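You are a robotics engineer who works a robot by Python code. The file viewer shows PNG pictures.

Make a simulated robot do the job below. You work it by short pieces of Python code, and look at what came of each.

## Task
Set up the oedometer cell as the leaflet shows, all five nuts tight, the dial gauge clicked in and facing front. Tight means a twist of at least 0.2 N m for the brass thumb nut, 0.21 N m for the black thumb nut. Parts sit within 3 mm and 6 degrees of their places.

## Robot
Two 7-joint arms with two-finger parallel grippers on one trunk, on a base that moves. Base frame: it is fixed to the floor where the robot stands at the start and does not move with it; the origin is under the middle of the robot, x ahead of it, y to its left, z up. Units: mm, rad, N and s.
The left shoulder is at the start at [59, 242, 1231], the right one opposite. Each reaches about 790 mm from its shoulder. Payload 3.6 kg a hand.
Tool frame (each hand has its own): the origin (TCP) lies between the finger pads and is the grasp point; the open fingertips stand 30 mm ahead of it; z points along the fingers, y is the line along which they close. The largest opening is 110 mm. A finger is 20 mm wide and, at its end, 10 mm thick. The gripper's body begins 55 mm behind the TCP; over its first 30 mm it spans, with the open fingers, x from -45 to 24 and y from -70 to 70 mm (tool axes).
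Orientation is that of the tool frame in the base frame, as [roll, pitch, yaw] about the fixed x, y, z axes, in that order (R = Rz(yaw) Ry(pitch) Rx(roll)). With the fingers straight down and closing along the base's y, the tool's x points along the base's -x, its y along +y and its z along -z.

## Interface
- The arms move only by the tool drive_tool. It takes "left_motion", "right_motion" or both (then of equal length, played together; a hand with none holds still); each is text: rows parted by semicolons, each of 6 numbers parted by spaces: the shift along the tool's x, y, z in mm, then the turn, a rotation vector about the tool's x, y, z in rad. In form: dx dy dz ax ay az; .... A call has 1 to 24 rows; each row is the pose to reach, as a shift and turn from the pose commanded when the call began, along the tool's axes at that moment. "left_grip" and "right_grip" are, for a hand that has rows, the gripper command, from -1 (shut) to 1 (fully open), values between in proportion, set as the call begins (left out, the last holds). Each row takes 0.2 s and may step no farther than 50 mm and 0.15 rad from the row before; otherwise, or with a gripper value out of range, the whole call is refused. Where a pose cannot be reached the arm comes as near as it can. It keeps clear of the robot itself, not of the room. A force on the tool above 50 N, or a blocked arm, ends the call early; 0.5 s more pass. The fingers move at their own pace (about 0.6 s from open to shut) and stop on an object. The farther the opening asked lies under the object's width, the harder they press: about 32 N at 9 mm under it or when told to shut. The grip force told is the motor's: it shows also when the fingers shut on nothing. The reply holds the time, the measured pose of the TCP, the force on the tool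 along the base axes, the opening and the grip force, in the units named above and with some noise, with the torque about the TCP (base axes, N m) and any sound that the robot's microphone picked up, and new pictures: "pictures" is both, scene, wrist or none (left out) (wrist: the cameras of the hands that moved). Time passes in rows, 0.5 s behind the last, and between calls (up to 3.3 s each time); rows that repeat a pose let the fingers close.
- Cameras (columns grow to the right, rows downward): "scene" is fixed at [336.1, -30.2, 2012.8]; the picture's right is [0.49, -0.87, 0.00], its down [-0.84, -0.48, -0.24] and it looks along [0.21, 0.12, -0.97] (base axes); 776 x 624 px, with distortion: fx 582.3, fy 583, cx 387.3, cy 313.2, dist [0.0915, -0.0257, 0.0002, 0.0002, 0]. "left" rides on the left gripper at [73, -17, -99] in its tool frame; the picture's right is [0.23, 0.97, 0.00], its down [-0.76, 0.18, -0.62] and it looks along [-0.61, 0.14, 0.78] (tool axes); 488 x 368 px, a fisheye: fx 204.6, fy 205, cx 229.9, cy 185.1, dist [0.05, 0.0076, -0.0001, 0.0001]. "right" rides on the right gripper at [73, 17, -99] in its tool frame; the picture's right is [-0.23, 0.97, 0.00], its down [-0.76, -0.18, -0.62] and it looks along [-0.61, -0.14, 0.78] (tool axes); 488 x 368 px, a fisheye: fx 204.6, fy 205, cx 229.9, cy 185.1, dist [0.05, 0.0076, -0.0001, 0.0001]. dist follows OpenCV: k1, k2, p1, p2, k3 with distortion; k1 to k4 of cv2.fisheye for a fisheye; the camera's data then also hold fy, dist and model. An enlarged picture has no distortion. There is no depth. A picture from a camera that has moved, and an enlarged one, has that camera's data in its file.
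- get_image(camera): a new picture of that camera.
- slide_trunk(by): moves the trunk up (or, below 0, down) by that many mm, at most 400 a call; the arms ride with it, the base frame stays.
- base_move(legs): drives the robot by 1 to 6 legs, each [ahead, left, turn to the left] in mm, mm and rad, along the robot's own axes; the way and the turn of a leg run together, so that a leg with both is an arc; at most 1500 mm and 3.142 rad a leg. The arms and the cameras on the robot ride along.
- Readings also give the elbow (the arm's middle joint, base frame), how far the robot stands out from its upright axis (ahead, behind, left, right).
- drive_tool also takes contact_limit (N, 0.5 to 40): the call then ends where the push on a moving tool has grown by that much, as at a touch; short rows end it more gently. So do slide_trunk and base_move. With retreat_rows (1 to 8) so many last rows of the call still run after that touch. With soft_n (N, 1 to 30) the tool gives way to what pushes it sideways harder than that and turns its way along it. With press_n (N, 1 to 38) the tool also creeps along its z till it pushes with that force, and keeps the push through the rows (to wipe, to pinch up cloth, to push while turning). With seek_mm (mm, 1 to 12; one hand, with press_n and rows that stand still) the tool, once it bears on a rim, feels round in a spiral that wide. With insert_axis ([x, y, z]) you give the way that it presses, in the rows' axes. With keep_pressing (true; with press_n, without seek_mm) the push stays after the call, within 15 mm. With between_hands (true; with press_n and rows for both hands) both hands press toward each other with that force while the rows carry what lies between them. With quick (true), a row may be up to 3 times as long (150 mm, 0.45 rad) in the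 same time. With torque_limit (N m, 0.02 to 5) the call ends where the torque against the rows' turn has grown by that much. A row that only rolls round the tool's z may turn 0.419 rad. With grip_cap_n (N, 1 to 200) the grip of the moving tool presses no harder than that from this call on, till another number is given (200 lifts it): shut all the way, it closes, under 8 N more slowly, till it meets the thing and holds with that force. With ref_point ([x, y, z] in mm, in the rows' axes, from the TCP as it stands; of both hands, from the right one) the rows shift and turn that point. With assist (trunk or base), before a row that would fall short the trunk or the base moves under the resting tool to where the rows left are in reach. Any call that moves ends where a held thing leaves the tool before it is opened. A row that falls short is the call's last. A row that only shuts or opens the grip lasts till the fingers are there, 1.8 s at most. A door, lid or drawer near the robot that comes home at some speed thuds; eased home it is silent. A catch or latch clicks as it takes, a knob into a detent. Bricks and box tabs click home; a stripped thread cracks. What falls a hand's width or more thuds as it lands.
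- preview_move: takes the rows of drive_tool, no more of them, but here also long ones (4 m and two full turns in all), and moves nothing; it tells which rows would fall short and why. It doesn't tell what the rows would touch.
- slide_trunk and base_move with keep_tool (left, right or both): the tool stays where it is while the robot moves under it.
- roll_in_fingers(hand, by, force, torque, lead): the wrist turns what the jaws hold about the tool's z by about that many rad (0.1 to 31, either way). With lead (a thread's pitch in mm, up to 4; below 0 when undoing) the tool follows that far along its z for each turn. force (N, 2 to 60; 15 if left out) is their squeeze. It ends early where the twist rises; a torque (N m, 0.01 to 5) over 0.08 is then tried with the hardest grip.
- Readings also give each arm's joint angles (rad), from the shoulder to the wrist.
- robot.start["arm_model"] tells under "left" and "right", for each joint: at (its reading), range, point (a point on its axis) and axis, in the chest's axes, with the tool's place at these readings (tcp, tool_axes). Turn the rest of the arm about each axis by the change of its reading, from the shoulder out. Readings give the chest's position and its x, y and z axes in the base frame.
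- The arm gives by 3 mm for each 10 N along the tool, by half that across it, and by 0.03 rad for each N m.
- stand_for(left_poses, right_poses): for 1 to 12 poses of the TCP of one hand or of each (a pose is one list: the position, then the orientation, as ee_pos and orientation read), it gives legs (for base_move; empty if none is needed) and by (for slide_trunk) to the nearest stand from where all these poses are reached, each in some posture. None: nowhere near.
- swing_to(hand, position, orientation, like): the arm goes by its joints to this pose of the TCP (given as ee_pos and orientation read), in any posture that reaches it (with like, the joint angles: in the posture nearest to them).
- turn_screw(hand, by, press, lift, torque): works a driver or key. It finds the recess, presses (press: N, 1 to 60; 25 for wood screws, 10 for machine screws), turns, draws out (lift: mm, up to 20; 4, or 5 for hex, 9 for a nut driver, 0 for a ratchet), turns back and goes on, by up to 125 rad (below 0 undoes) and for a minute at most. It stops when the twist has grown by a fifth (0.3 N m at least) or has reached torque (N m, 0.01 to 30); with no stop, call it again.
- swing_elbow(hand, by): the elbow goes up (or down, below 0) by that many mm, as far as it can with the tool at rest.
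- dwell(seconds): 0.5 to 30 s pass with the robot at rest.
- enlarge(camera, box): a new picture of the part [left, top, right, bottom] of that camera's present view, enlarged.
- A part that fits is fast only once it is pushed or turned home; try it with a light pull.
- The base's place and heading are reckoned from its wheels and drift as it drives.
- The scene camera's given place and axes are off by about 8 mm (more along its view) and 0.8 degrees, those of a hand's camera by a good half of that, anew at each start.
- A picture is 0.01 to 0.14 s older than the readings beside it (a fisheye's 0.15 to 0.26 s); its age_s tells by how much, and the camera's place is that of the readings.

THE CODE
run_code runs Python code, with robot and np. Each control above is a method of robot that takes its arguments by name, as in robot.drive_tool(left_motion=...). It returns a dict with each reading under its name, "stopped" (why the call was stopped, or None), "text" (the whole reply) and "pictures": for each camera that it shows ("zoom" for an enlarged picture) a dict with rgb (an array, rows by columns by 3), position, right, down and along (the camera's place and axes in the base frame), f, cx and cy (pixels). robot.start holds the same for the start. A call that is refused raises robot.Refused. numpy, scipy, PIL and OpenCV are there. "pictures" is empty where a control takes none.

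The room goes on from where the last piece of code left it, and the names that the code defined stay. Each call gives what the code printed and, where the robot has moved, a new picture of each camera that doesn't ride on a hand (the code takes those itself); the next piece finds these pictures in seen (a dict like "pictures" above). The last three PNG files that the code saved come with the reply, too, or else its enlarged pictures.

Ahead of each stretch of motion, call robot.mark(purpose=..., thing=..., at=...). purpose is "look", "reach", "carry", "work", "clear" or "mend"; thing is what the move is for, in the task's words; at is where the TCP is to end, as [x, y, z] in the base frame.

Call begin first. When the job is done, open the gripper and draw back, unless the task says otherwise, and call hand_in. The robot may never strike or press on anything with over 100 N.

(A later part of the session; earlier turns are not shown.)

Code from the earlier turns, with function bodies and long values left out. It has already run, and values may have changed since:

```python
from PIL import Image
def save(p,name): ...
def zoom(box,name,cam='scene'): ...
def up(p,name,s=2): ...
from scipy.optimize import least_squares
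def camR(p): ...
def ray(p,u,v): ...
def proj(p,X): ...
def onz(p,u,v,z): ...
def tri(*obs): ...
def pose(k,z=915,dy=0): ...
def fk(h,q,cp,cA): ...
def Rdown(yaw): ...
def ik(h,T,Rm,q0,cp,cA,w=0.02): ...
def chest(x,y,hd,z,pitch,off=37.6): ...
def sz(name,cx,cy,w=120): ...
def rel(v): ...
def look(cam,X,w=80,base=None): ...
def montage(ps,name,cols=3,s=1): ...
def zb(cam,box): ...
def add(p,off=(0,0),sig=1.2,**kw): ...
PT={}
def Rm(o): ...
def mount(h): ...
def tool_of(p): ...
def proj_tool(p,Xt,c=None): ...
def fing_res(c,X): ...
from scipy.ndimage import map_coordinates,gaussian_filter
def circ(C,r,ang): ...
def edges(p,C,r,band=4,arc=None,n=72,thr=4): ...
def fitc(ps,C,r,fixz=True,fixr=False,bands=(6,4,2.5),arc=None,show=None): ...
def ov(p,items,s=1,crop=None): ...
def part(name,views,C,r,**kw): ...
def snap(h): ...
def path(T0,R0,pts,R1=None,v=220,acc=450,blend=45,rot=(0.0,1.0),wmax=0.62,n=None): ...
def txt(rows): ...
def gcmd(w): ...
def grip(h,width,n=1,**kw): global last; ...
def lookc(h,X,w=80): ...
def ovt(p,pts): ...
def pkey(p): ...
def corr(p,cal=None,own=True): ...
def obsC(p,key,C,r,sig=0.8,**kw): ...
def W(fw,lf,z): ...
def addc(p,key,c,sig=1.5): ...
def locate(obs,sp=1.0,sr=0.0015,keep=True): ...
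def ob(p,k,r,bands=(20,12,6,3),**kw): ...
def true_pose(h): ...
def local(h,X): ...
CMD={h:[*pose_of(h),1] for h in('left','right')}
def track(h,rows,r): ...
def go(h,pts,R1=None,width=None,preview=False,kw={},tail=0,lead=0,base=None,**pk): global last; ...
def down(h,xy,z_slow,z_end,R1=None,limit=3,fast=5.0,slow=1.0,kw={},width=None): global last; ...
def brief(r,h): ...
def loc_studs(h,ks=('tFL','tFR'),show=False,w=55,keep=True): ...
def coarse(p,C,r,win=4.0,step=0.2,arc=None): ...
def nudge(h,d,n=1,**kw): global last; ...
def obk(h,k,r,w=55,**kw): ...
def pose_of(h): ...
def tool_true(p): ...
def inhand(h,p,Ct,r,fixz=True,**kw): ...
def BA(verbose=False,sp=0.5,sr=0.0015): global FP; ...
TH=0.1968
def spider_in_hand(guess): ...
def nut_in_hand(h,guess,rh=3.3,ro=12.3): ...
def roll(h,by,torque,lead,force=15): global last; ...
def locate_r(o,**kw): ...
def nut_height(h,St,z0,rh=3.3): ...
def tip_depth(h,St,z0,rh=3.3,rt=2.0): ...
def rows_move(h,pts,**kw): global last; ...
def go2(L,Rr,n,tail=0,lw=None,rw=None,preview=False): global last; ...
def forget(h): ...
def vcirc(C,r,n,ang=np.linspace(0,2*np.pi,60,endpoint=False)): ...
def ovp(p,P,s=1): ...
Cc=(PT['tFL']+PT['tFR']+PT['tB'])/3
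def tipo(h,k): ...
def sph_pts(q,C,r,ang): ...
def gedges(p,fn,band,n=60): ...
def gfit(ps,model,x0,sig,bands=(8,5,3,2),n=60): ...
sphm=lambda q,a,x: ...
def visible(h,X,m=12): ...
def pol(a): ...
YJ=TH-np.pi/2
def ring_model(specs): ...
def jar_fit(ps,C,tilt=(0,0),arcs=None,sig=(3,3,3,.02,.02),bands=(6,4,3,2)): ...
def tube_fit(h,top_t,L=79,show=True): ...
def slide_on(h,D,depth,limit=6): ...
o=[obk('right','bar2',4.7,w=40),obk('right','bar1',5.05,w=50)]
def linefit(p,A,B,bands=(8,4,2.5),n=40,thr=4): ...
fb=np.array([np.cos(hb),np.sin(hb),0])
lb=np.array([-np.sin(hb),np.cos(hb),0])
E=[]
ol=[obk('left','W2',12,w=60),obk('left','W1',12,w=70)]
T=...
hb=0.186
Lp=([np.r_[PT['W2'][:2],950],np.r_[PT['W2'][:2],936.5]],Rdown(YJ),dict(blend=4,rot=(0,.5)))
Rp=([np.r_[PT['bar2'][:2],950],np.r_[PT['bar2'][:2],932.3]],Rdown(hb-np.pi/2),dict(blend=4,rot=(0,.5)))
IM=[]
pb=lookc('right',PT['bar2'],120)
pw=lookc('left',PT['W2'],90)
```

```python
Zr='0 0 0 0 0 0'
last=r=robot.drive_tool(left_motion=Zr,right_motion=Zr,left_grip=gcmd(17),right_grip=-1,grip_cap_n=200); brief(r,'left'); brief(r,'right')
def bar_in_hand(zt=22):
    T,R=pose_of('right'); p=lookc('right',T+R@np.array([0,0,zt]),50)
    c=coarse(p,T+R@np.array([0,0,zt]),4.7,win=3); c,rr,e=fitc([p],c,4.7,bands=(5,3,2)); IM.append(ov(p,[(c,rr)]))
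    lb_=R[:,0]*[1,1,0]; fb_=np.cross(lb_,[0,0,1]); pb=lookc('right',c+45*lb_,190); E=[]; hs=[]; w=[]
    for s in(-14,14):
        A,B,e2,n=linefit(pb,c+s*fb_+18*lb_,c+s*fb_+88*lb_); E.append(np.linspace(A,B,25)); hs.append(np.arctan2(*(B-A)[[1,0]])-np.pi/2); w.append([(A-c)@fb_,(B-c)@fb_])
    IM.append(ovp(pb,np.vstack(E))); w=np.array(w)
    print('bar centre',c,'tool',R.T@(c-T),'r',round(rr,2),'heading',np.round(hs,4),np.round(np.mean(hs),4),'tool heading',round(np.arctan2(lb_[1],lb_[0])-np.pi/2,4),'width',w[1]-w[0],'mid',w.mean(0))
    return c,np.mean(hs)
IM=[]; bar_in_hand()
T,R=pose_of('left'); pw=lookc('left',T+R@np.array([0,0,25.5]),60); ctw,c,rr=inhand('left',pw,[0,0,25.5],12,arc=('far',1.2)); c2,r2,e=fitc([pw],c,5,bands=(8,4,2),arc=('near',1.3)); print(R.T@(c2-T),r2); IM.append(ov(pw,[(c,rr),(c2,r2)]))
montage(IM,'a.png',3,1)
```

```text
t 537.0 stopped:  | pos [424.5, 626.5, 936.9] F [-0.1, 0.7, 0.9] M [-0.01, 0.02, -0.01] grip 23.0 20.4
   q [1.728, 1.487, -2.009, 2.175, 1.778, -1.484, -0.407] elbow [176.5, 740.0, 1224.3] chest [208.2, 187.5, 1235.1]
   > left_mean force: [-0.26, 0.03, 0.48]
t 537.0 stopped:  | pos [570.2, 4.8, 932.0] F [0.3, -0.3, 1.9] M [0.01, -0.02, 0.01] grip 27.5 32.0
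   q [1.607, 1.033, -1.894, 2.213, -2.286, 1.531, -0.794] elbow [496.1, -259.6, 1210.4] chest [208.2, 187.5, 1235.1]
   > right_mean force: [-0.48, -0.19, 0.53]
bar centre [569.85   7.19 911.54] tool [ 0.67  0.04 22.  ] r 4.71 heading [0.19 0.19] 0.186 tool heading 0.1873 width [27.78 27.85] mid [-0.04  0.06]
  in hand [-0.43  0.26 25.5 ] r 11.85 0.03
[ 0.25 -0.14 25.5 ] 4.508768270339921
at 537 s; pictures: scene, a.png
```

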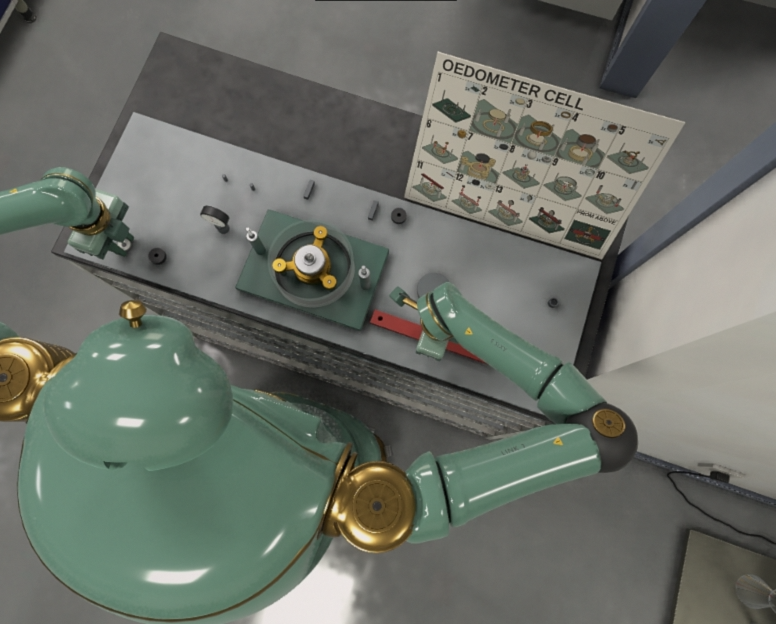

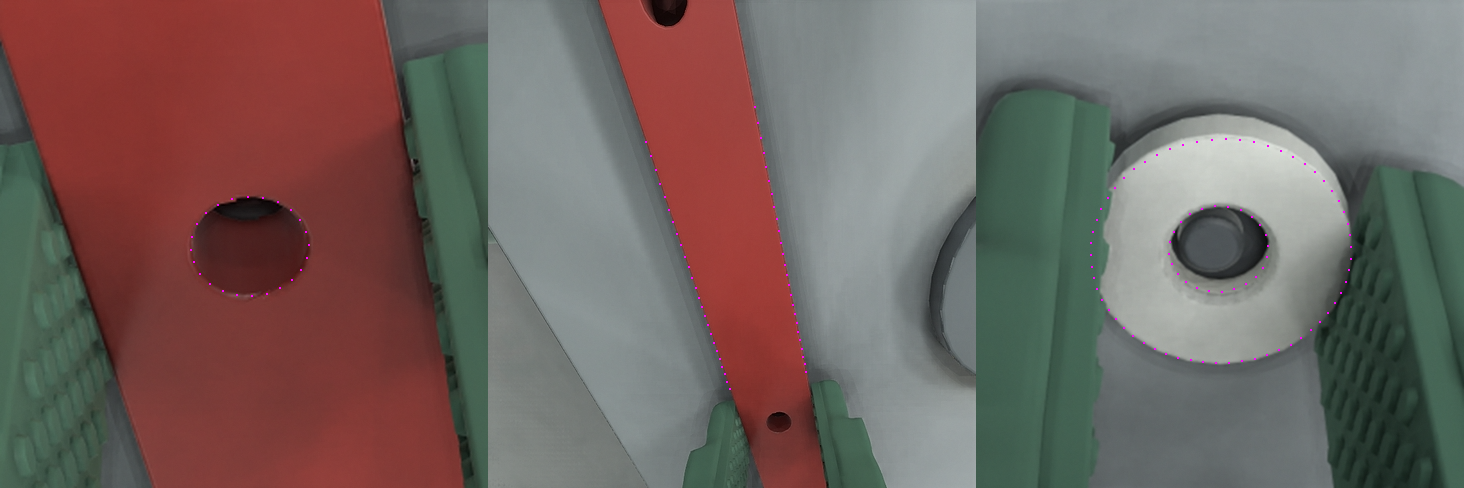

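```python
TL,_=pose_of('left'); TR,_=pose_of('right')
CMD['left'][0]=TL.copy()
Lp=([np.r_[TL[:2],1085],W(-60,190,1112)],Rdown(YJ),dict(blend=100,n=13,delay=0))
Bt=np.r_[Cc[:2],1073]-0.7*np.array([-np.sin(TH),np.cos(TH),0])
Rp=([np.r_[TR[:2],1108],np.r_[Bt[:2],1100],Bt],Rdown(TH+0.0013-np.pi/2),dict(blend=[40,22]))
go2(Lp,Rp,17,2,preview=True)
robot.mark(purpose='carry',thing='red bar',at=list(Bt))
go2(Lp,Rp,17,2)
montage([snap('left'),snap('right')],'b.png',2,1.5)
z=zb('scene',[220,180,420,340]); save(z,'a.png')
```

```text
every row is in reach
t 540.9 stopped:  | pos [475.2, 455.0, 1112.4] F [-0.1, 0.7, 0.1] M [-0.03, 0.0, -0.01] grip 23.0 21.0
   q [2.131, 0.956, -1.82, 2.29, 2.414, -1.815, 0.302] elbow [321.6, 697.2, 1314.3] chest [208.6, 187.7, 1235.2]
   > left_mean force: [0.54, -0.08, 0.14]
   left at [ 474.81  454.75 1110.83] err [ 1.   -0.23 -1.17] rot [5.12 0.73 6.29]
t 540.9 stopped:  | pos [570.9, 279.0, 1073.2] F [-0.6, 1.3, -2.8] M [0.03, 0.02, -0.03] grip 27.5 32.4
   q [1.843, 0.161, -1.66, 1.695, -1.984, 1.799, -0.618] elbow [579.8, -11.4, 1280.2] chest [208.6, 187.7, 1235.2]
   > right_mean force: [-0.08, -0.13, -2.31]
   right at [ 569.23  279.64 1071.55] err [-0.71 -0.06 -1.45] rot [ 0.54 -4.56 -3.04]
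at 541 s; pictures: scene, b.png, a.png
```

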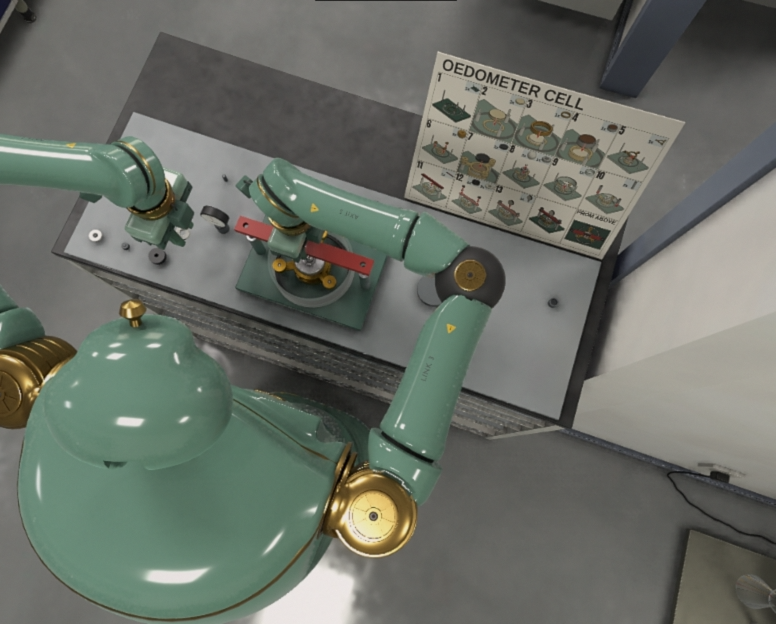

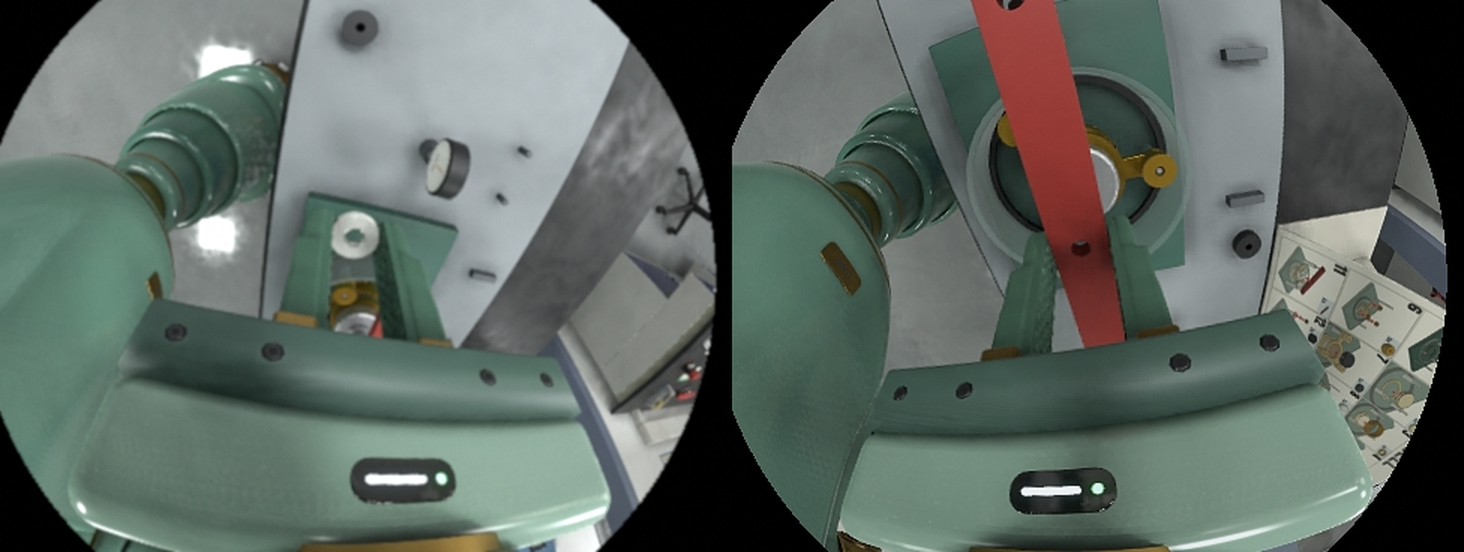

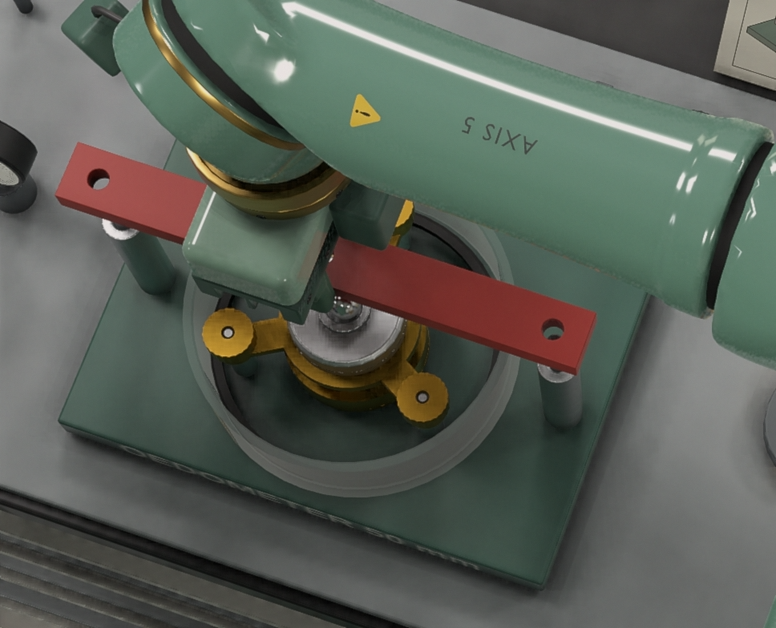

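```python
IM=[]
o=[tipo('right','tB'),obk('right','bn2',4.3,w=36),]
pcn=lookc('right',PT['cFL'],40); IM.append(ovp(pcn,[PT['cFL']]))
locate(o,keep=False)
c,hd=bar_in_hand(22.8); print('off',rel(c),hd-TH)
pe=zb('right',[160,0,210,30]); 
lb_=np.array([-np.sin(hd),np.cos(hd),0]); 
IM.append(ov(pe,[(c+110*lb_,5.05),(PT['pL'],3),(c+110*lb_-[0,0,10],5.05)]))
montage(IM,'a.png',3,1)
IM=[]; SH=[]
for X,r_ in((c+110*lb_,5.05),(c-110*lb_,5.05),(PT['tFL'],2.6),(PT['tFR'],2.6)):
    p=lookc('scene',X,40); SH.append(p); IM.append(ov(p,[(X,r_)]+([(np.r_[X[:2],998.4],10)] if r_>4 else [])))
montage(IM,'b.png',2,1)
```

```text
tB [-0.78 -0.25  0.  ] 2.0 0.03
   bn2 [-1.16 -0.16  0.  ] 4.29 0.0
  locate [0.48 0.35 0.43] [ 0.08 -0.63  0.74] res mm [-0.01  0.    0.01 -0.  ]
bar centre [ 569.77  280.13 1049.17] tool [ 0.16 -0.15 22.8 ] r 4.7 heading [0.19 0.19] 0.1932 tool heading 0.1958 width [27.98 27.95] mid [0.06 0.24]
off [  -0.09   -0.24 1049.17] -0.003562717169900892
at 541 s; pictures: a.png, b.png
```

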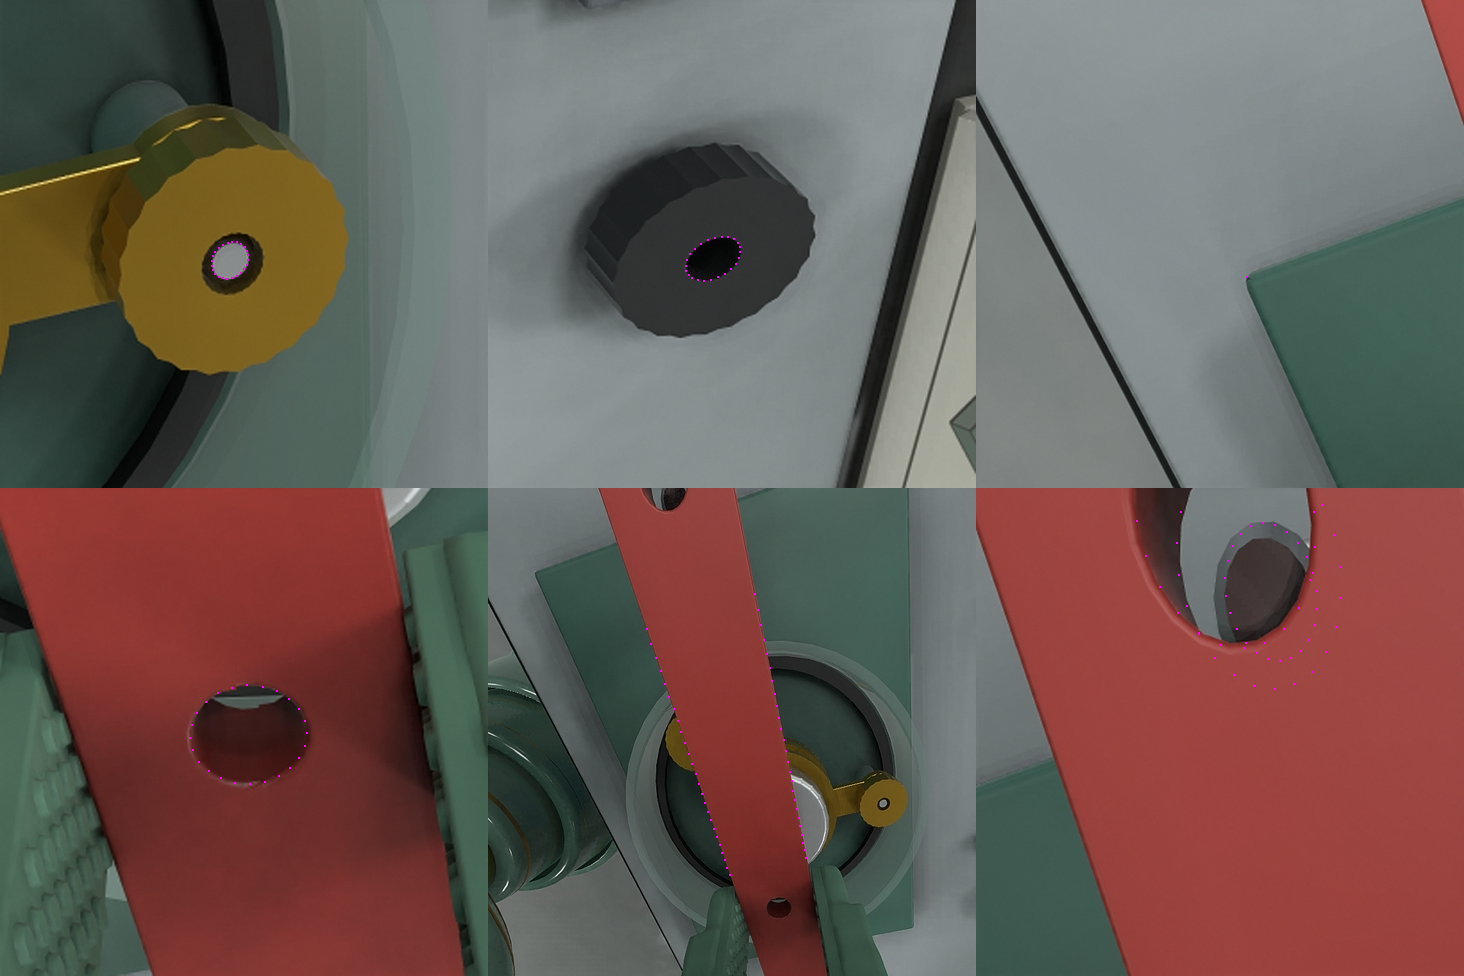

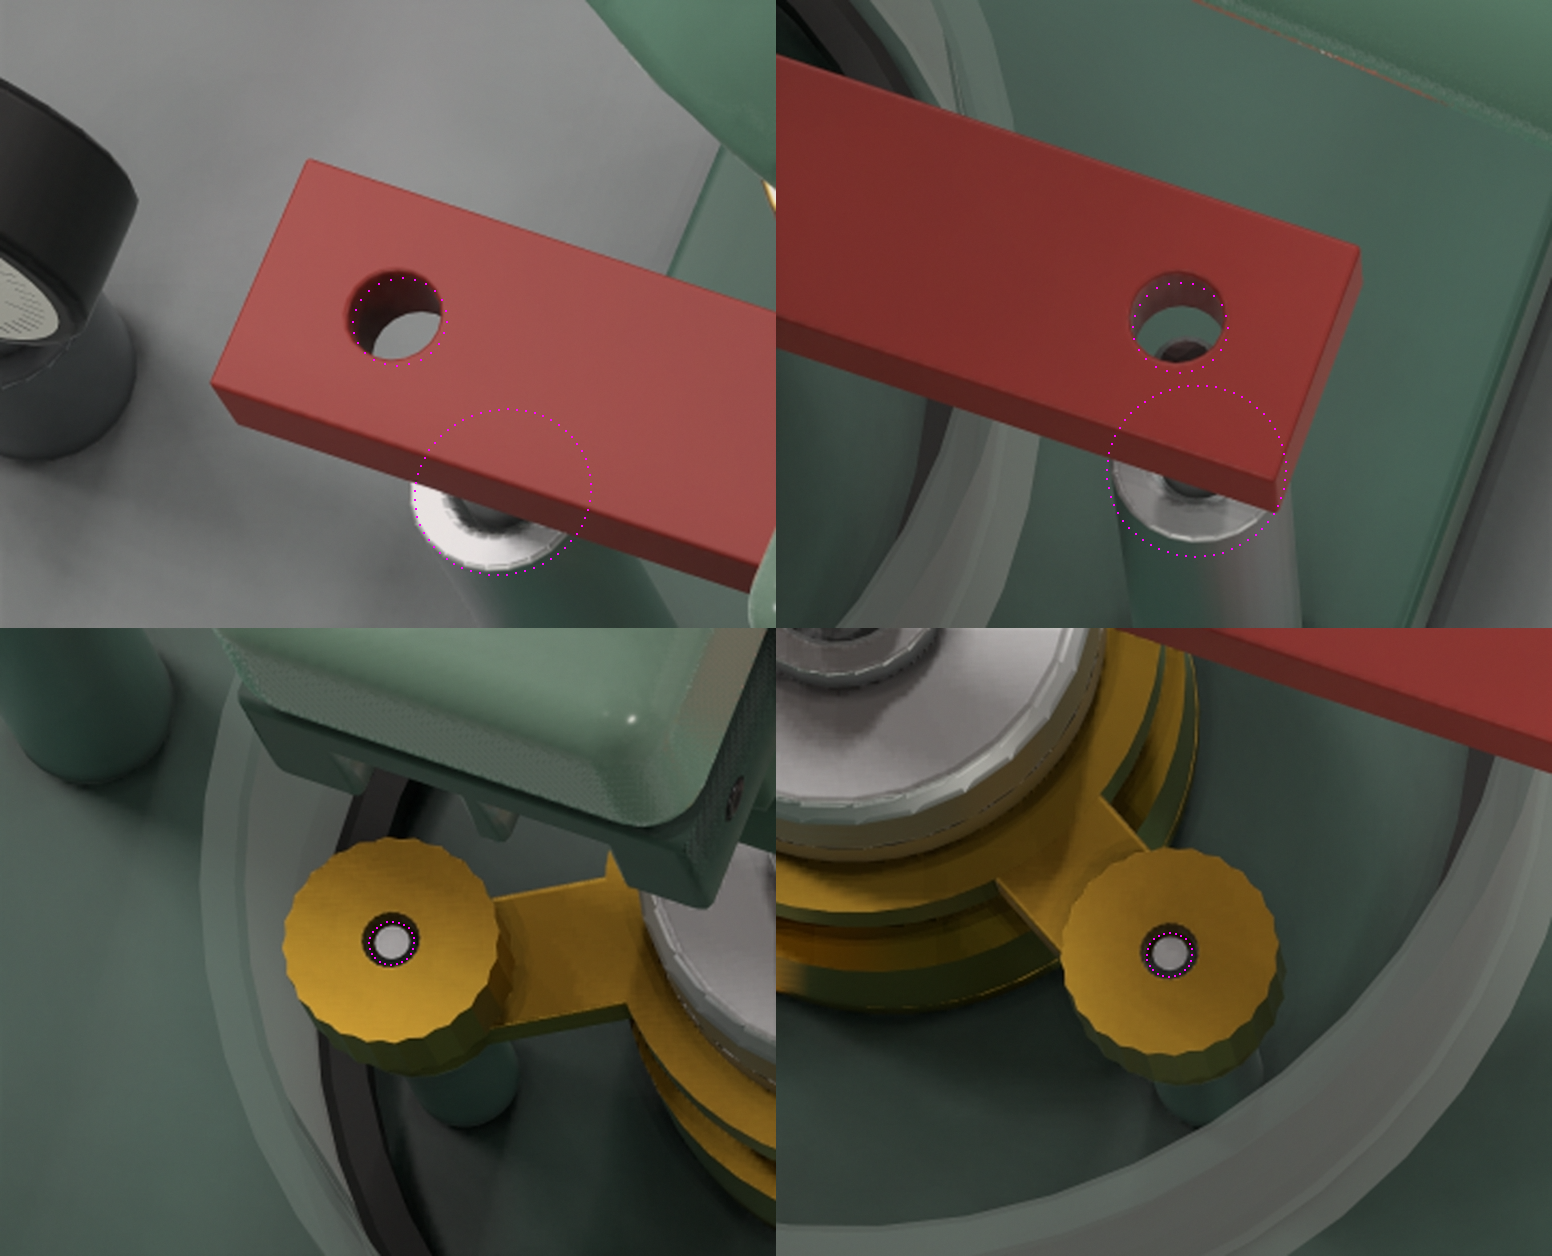

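```python
def rows_rot(h,pts,yaws,**kw):
    global last
    rows=np.array([np.r_[np.array(p,float)@CMD[h][1],np.array([0,0,y])@CMD[h][1]] for p,y in zip(pts,yaws)])
    last=r=robot.drive_tool(**{h+'_motion':txt(rows)},**kw); brief(r,h); track(h,rows,r); print('   at',pose_of(h)[0]); return r
fv=np.array([np.cos(TH),np.sin(TH),0]); lv=np.array([-np.sin(TH),np.cos(TH),0])
d=-0.45*fv+0.1*lv
zs=[-0.8,-2,-3.3,-4.6,-6,-7.5,-10,-16,-23,-30,-34.5,-36.5,-37.7,-38.9,-40.1,-41.3,-42.5,-43.7]
ws=np.clip(np.arange(1,len(zs)+1)/2,0,1)
robot.mark(purpose='carry',thing='red bar',at=[*Bt[:2],1033])
rows_rot('right',[d*w+[0,0,z] for w,z in zip(ws,zs)],0.003*ws,contact_limit=6)
z=zb('scene',[220,180,420,340]); save(z,'a.png'); up(snap('right'),'b.png')
```

```text
t 545.1 stopped: stopped in row 17 (right hand): the force on the tool changed by as much as was asked; the commanded pose now  | pos [569.9, 279.5, 1032.7] F [-0.7, -0.2, -0.6] M [0.05, 0.0, 0.02] grip 27.5 32.0
   q [1.772, 0.157, -1.703, 1.702, -2.032, 1.733, -0.576] elbow [584.2, -9.3, 1258.1] chest [208.5, 187.7, 1235.2]
   at [ 569.69  280.22 1033.48]
at 545 s; pictures: scene, a.png, b.png
```

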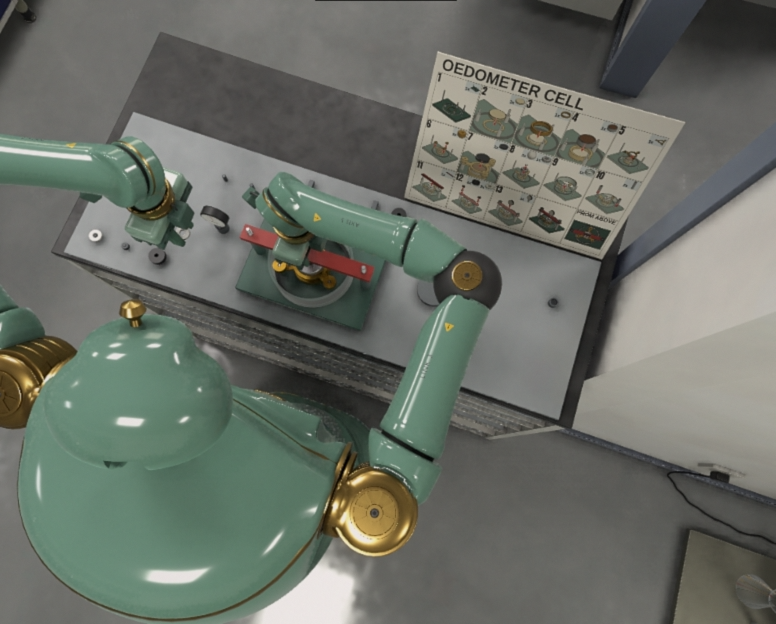

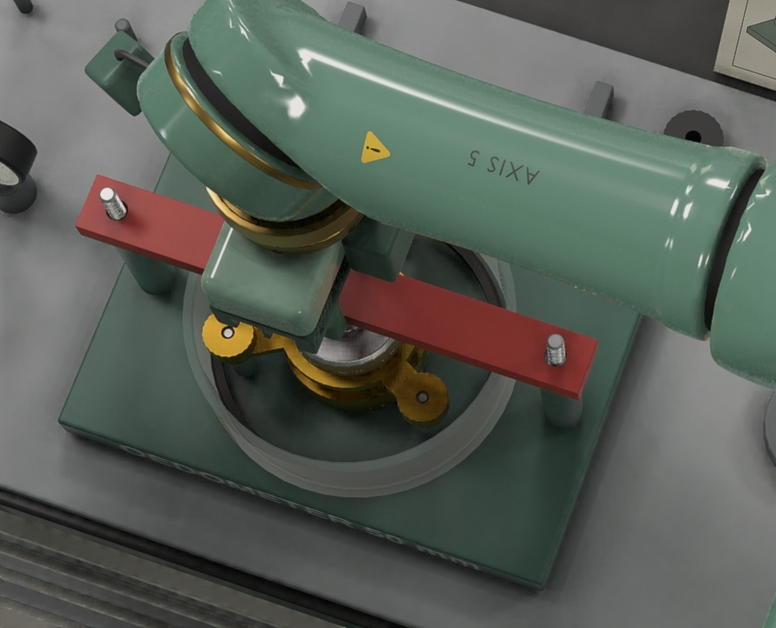

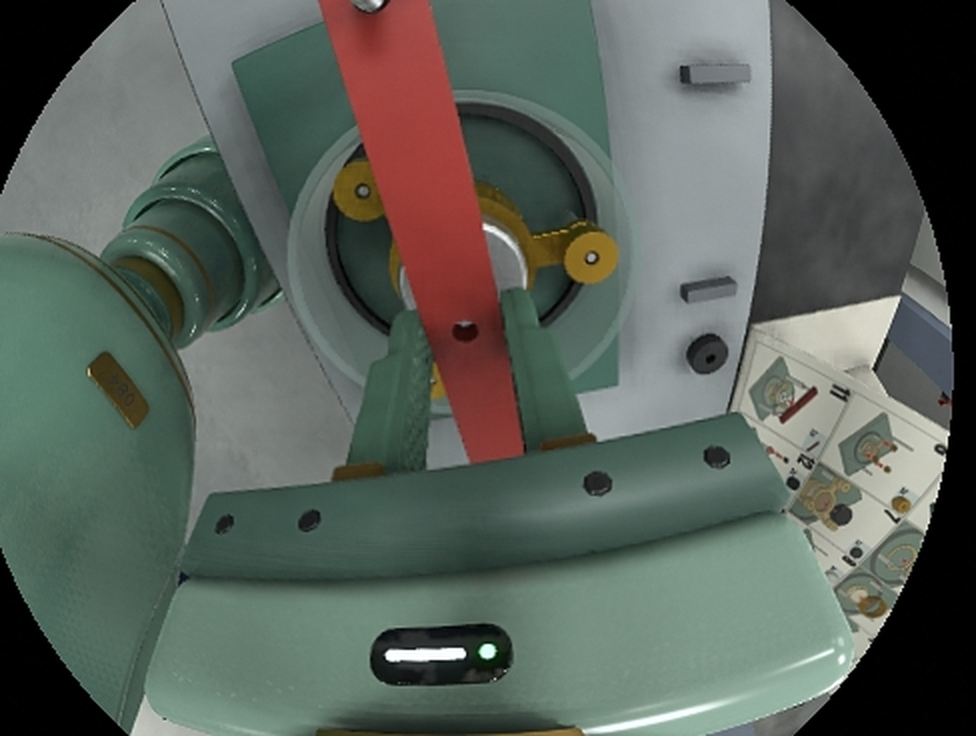

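```python
robot.mark(purpose='clear',thing='red bar',at=[*Bt[:2],1075])
grip('right',48)
TR,_=pose_of('right')
Rp=([np.r_[TR[:2],1090],np.r_[PT['bn2'][:2],1065],np.r_[PT['bn2'][:2],962]],Rdown(YJ),dict(blend=[35,70]))
Lp=([np.r_[PT['pL'][:2],1100],np.r_[PT['pL'][:2],1068]],Rdown(YJ),dict(n=8,delay=5,blend=30))
go2(Lp,Rp,13,2,preview=True)
robot.mark(purpose='carry',thing='white washer',at=[*PT['pL'][:2],1068])
go2(Lp,Rp,13,2)
montage([snap('left'),snap('right')],'b.png',2,1.5)
```

```text
t 545.7 stopped:  | pos [570.1, 279.4, 1032.9] F [0.7, 0.0, -0.1] M [0.01, 0.03, -0.01] grip 47.5 0.1
   q [1.772, 0.157, -1.703, 1.7, -2.03, 1.733, -0.578] elbow [584.2, -9.3, 1258.1] chest [208.5, 187.7, 1235.2]
   > right_mean force: [-0.07, -0.02, -0.66]
every row is in reach
t 548.7 stopped:  | pos [550.6, 389.5, 1068.7] F [-0.1, -0.5, -0.3] M [0.0, -0.01, -0.03] grip 23.0 20.2
   q [1.953, 0.632, -1.81, 2.012, 2.257, -1.698, 0.298] elbow [409.8, 637.3, 1300.2] chest [208.6, 187.6, 1235.2]
   > left_mean force: [0.24, -0.13, 0.07]
   left at [ 548.35  388.47 1067.83] err [ 0.06  0.11 -0.17] rot [5.42 0.01 5.87]
t 548.7 stopped:  | pos [754.8, 190.2, 961.4] F [1.2, -0.3, -0.4] M [-0.02, 0.01, -0.01] grip 47.5 0.0
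   q [1.653, 0.243, -1.824, 1.091, -1.941, 1.588, -1.211] elbow [585.3, -32.6, 1217.5] chest [208.6, 187.6, 1235.2]
   > right_mean force: [0.53, 0.15, -0.31]
   right at [755.02 190.12 961.67] err [ 0.19 -0.49 -0.33] rot [ 0.42  1.86 -0.06]
at 549 s; pictures: scene, b.png
```

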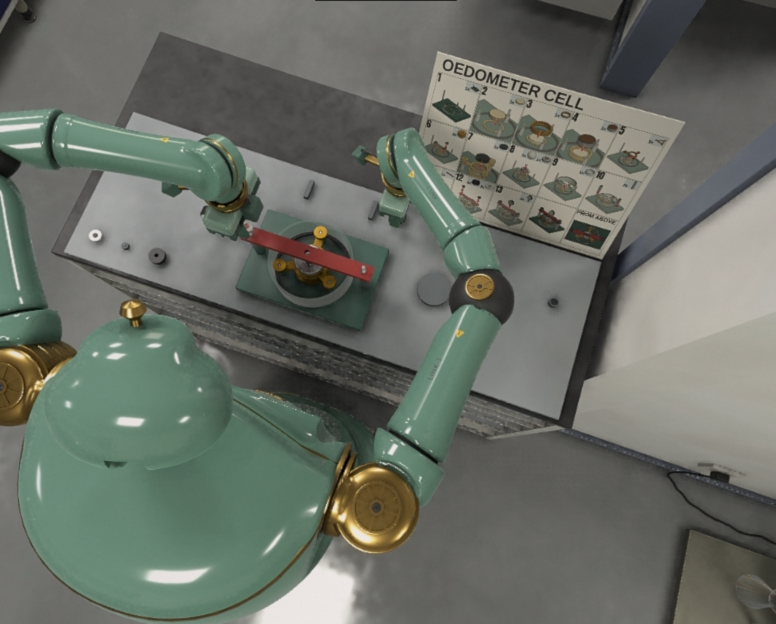

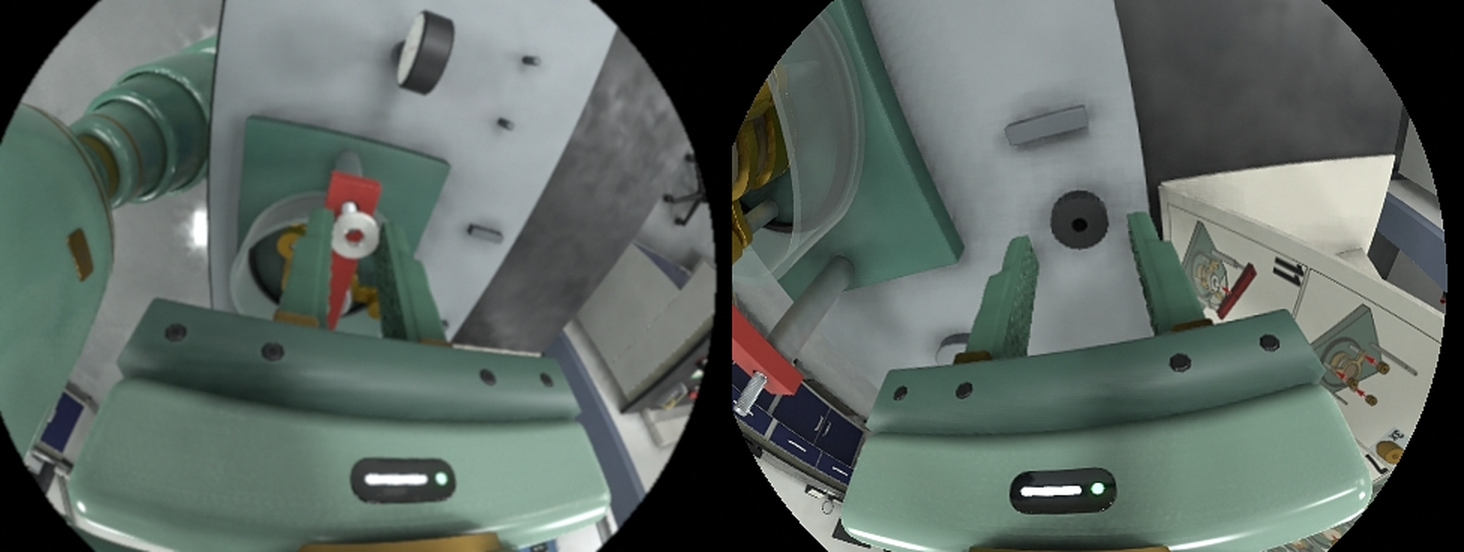

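```python
IM=[]
T,R=pose_of('left')
pw=lookc('left',PT['pL'],70)
ctw,c,rr=inhand('left',pw,[0,0,25.5],12,arc=('far',1.2))
def post_pts(P,z0=1010.5,r=4):
    return np.vstack([circ(np.r_[P[:2],z],r,np.linspace(0,2*np.pi,24,endpoint=False)) for z in(z0,1021,1033)])
IM.append(ovp(pw,np.vstack([post_pts(PT['pL']),circ(c,rr,np.linspace(0,6.28,40))]),2))
IM.append(ovp(lookc('left',PT['cFL'],30),[PT['cFL']],1)); IM.append(ovp(lookc('left',PT['cBL'],30),[PT['cBL']],1))
Image.fromarray(IM[0]).save('a.png'); montage(IM[1:],'b.png',2)
p=lookc('scene',PT['pL'],40); Image.fromarray(ovp(p,np.vstack([post_pts(PT['pL']),circ(c,rr,np.linspace(0,6.28,40))]))).save('c.png')
print(c-PT['pL'])
```

```text
in hand [-0.43  0.23 25.5 ] r 11.87 0.03
[ 0.36 -0.13  9.34]
at 549 s; pictures: a.png, b.png, c.png
```

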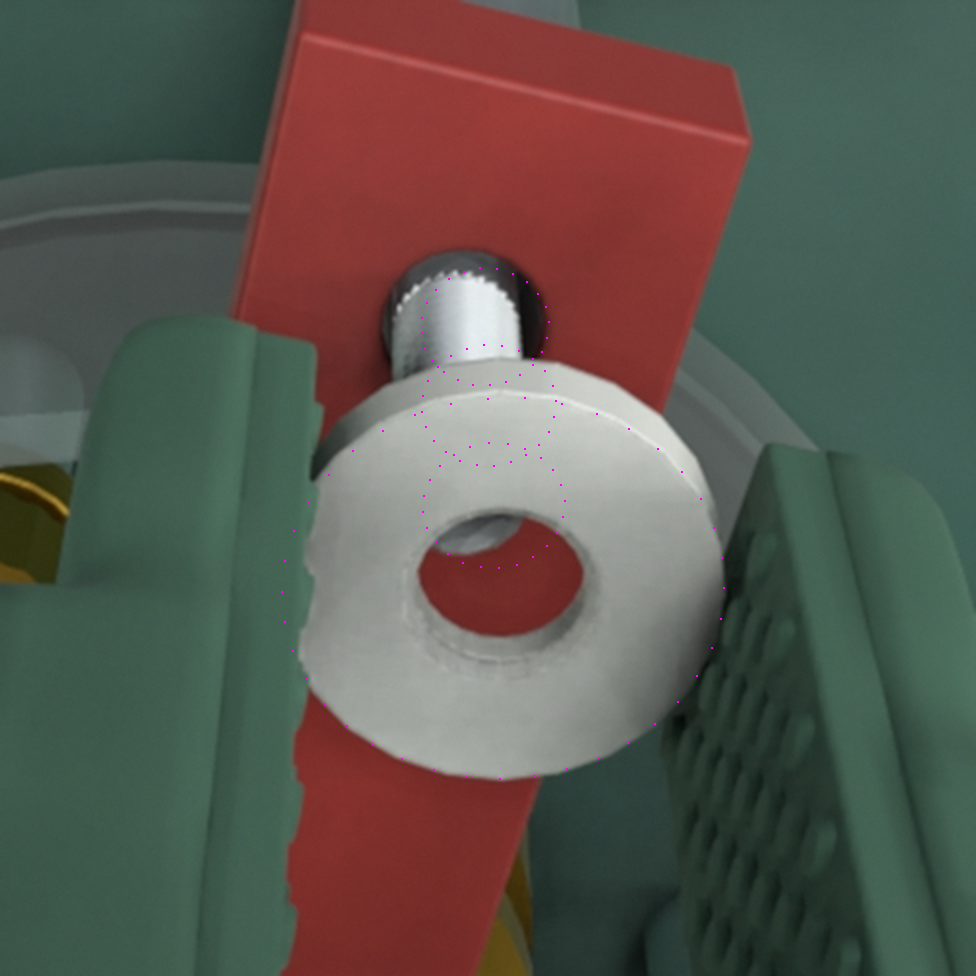

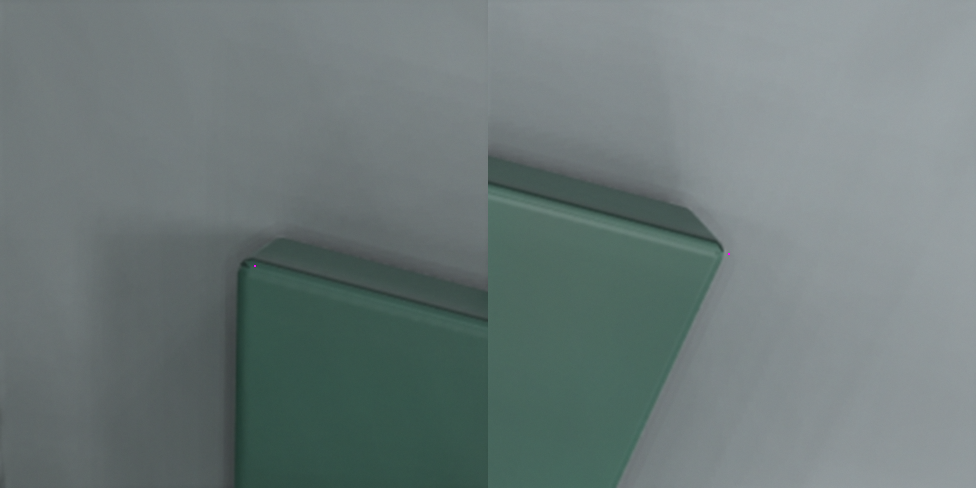

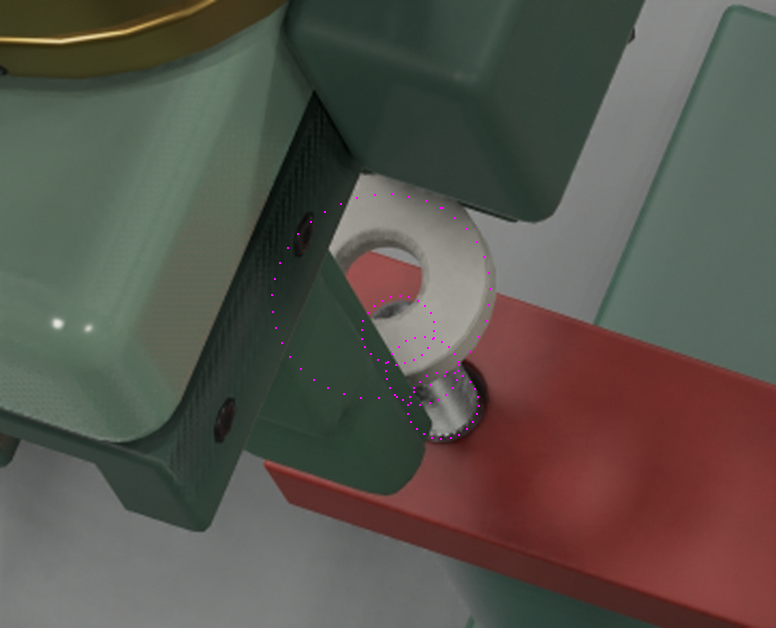

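```python
pa=lookc('left',PT['cFL'],30); pb=lookc('left',PT['cBL'],30)
uv0=proj(corr(pw),PT['thL'])[0]
o=[(pw,'thL',uv0+[-14.5,-0.5]),(pa,'cFL',np.array([243,261.])),(pb,'cBL',np.array([234,248.]))]
locate(o,keep=False,sr=0.003)
T,R=pose_of('left'); Cw=T+R@np.array([-0.25,0.15,29.5]); D=Cw-PT['pL']; print('D',D,rel(Cw)-rel(PT['pL']))
Image.fromarray(ovp(pw,post_pts(PT['pL']),2)).save('a.png')
```

```text
locate [ 2.01  1.72 -0.37] [-6.86  1.62 -2.09] res mm [ 0.12 -0.1  -0.06  0.02 -0.02  0.07]
D [1.91 0.83 5.38] [2.03 0.44 5.38]
at 549 s; pictures: a.png
```

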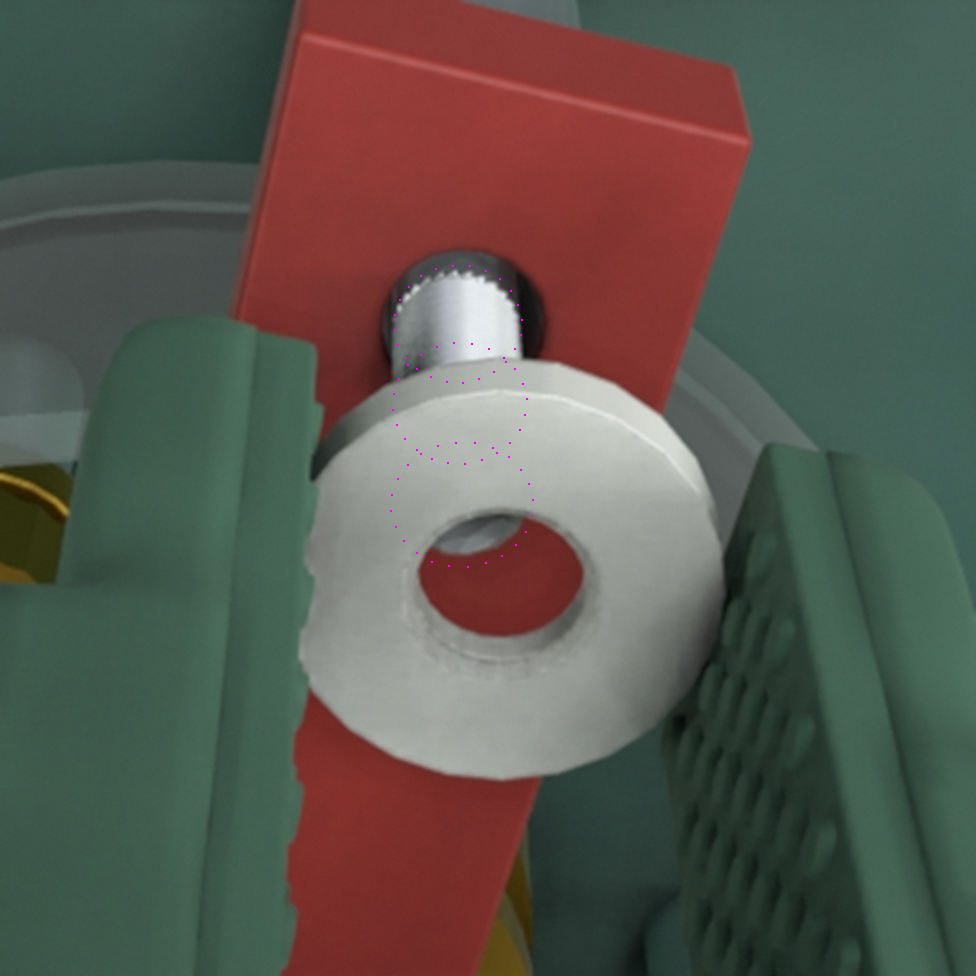

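```python
D=2.05*fv+0.15*lv+[0,0,5.2]
def slide_short(h,D,depth,limit=4,extra=3):
    dx=[-D[0],-D[1]]; z0=-D[2]
    pts=[[dx[0]*w,dx[1]*w,(z0+2.3)*w] for w in(0.5,1.0)]+[[*dx,z0+2.3-1.4*i] for i in range(1,5)]
    z1=z0-3.3; z2=z0-depth+3; n=int(np.ceil((z1-z2)/5))
    pts+=[[*dx,z] for z in np.linspace(z1,z2,n+1)[1:]]+[[*dx,z2-1.2*i] for i in range(1,int((3+extra)/1.2)+1)]
    return rows_move(h,pts,contact_limit=limit)
robot.mark(purpose='carry',thing='white washer',at=[*PT['pL'][:2],1040])
slide_short('left',D,22.5)
save(lookc('left',PT['thL'],90),'a.png')
```

```text
t 551.5 stopped: stopped in row 11 (left hand): the force on the tool changed by as much as was asked; the commanded pose now l | pos [547.6, 387.6, 1044.7] F [0.5, 0.0, -0.6] M [0.0, -0.03, 0.0] grip 23.0 20.7
   q [1.902, 0.634, -1.826, 2.026, 2.182, -1.663, 0.305] elbow [407.0, 636.1, 1287.0] chest [208.7, 187.6, 1235.2]
   at [ 546.28  387.63 1045.4 ]
at 551 s; pictures: scene, a.png
```

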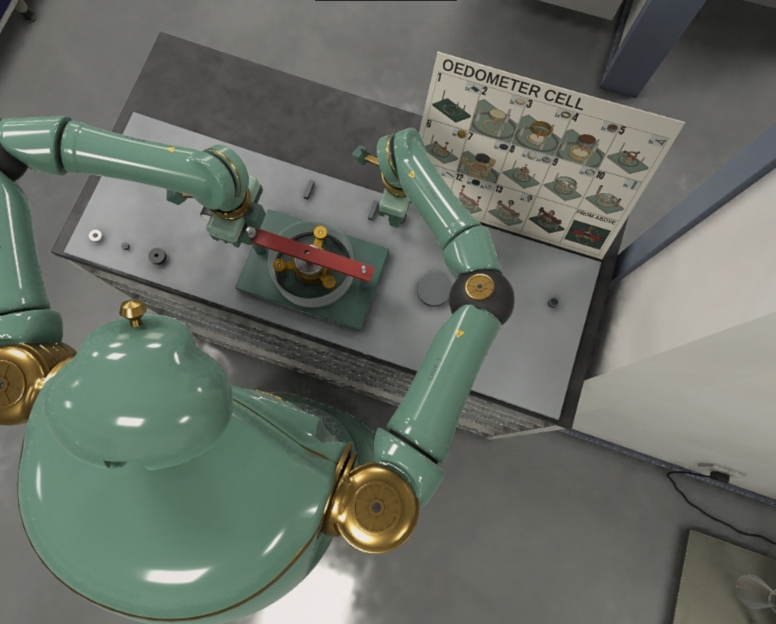

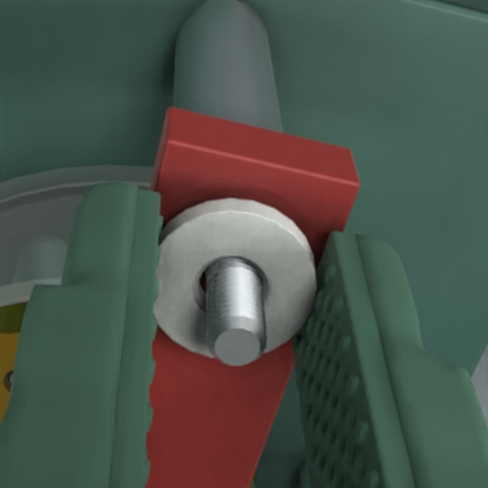

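```python
IM=[]
pt=lookc('left',PT['pL'],34); c=coarse(pt,PT['pL'],2.8,win=3.5); c,rr,e=fitc([pt],c,2.8,bands=(6,3,2)); print(c-PT['pL'],rr,e); IM.append(ov(pt,[(c,rr)]))
pa=lookc('left',PT['cFL'],30); pb=lookc('left',PT['cBL'],30); pw=lookc('left',PT['thL'],80)
locate([(pt,'pL',proj(corr(pt),c)[0])],keep=False)
ctw,cw,rr=inhand('left',pw,[0,0,25.5],12,arc=('near',1.0)); print(cw,pose_of('left')[0])
IM.append(ovp(pw,np.vstack([post_pts(PT['pL']),circ(np.r_[PT['pL'][:2],1014.5],12,np.linspace(0,6.28,40))])))
IM.append(ovp(pa,[PT['cFL']]));IM.append(ovp(pb,[PT['cBL']]))
montage(IM,'a.png',2,1.3)
p=lookc('scene',PT['pL'],40); Image.fromarray(ovp(p,np.vstack([post_pts(PT['pL']),circ(np.r_[PT['pL'][:2],1014.5],12,np.linspace(0,6.28,40))]))).save('c.png')
print(last['text'])
```

```text
[-1.06 -1.47  0.  ] 2.987756082422231 0.02
  locate [ 1.12  1.19 -0.34] [ 0.36 -0.26  0.27] res mm [ 0.02 -0.01]
  in hand [ 0.4  -0.37 25.5 ] r 11.38 0.05
[ 547.    389.33 1019.54] [ 547.44  388.86 1045.04]
t: 551.5
left_ee_pos: [547.6, 387.6, 1044.7]
left_orientation: [3.141, -0.006, 1.77]
left_force: [0.5, 0.0, -0.6]
left_wrist_torque: [0.0, -0.03, 0.0]
left_grip_width: 23.0
left_finger_force: 20.7
left_joint angles: [1.902, 0.634, -1.826, 2.026, 2.182, -1.663, 0.305]
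left_elbow: [407.0, 636.1, 1287.0]
right_ee_pos: [755.0, 190.2, 961.7]
right_orientation: [-3.14, 0.0, 1.767]
right_force: [0.1, -0.6, 0.0]
right_wrist_torque: [-0.01, -0.01, 0.0]
right_grip_width: 47.5
right_finger_force: 0.1
right_joint angles: [1.653, 0.243, -1.824, 1.093, -1.941, 1.588, -1.21]
right_elbow: [585.3, -32.6, 1217.5]
left joints allow a turn about the tool's z of: [4.014, -3.142]
trunk travel left (down, up): [-349.0, 415.0]
robot x, y, heading: [171.0, 181.6, 0.188]
stands out: [633.0, 314.0, 471.0, 364.0]
chest position: [208.7, 187.6, 1235.2]
chest axes: [[0.9765, 0.1864, -0.1081], [-0.1875, 0.9823, 0.0], [0.1061, 0.0203, 0.9941]]
stopped in row 11 (left hand): the force on the tool changed by as much as was asked; the commanded pose now lies on the row's line, as far along as the tool got
at 551 s; pictures: a.png, c.png
```

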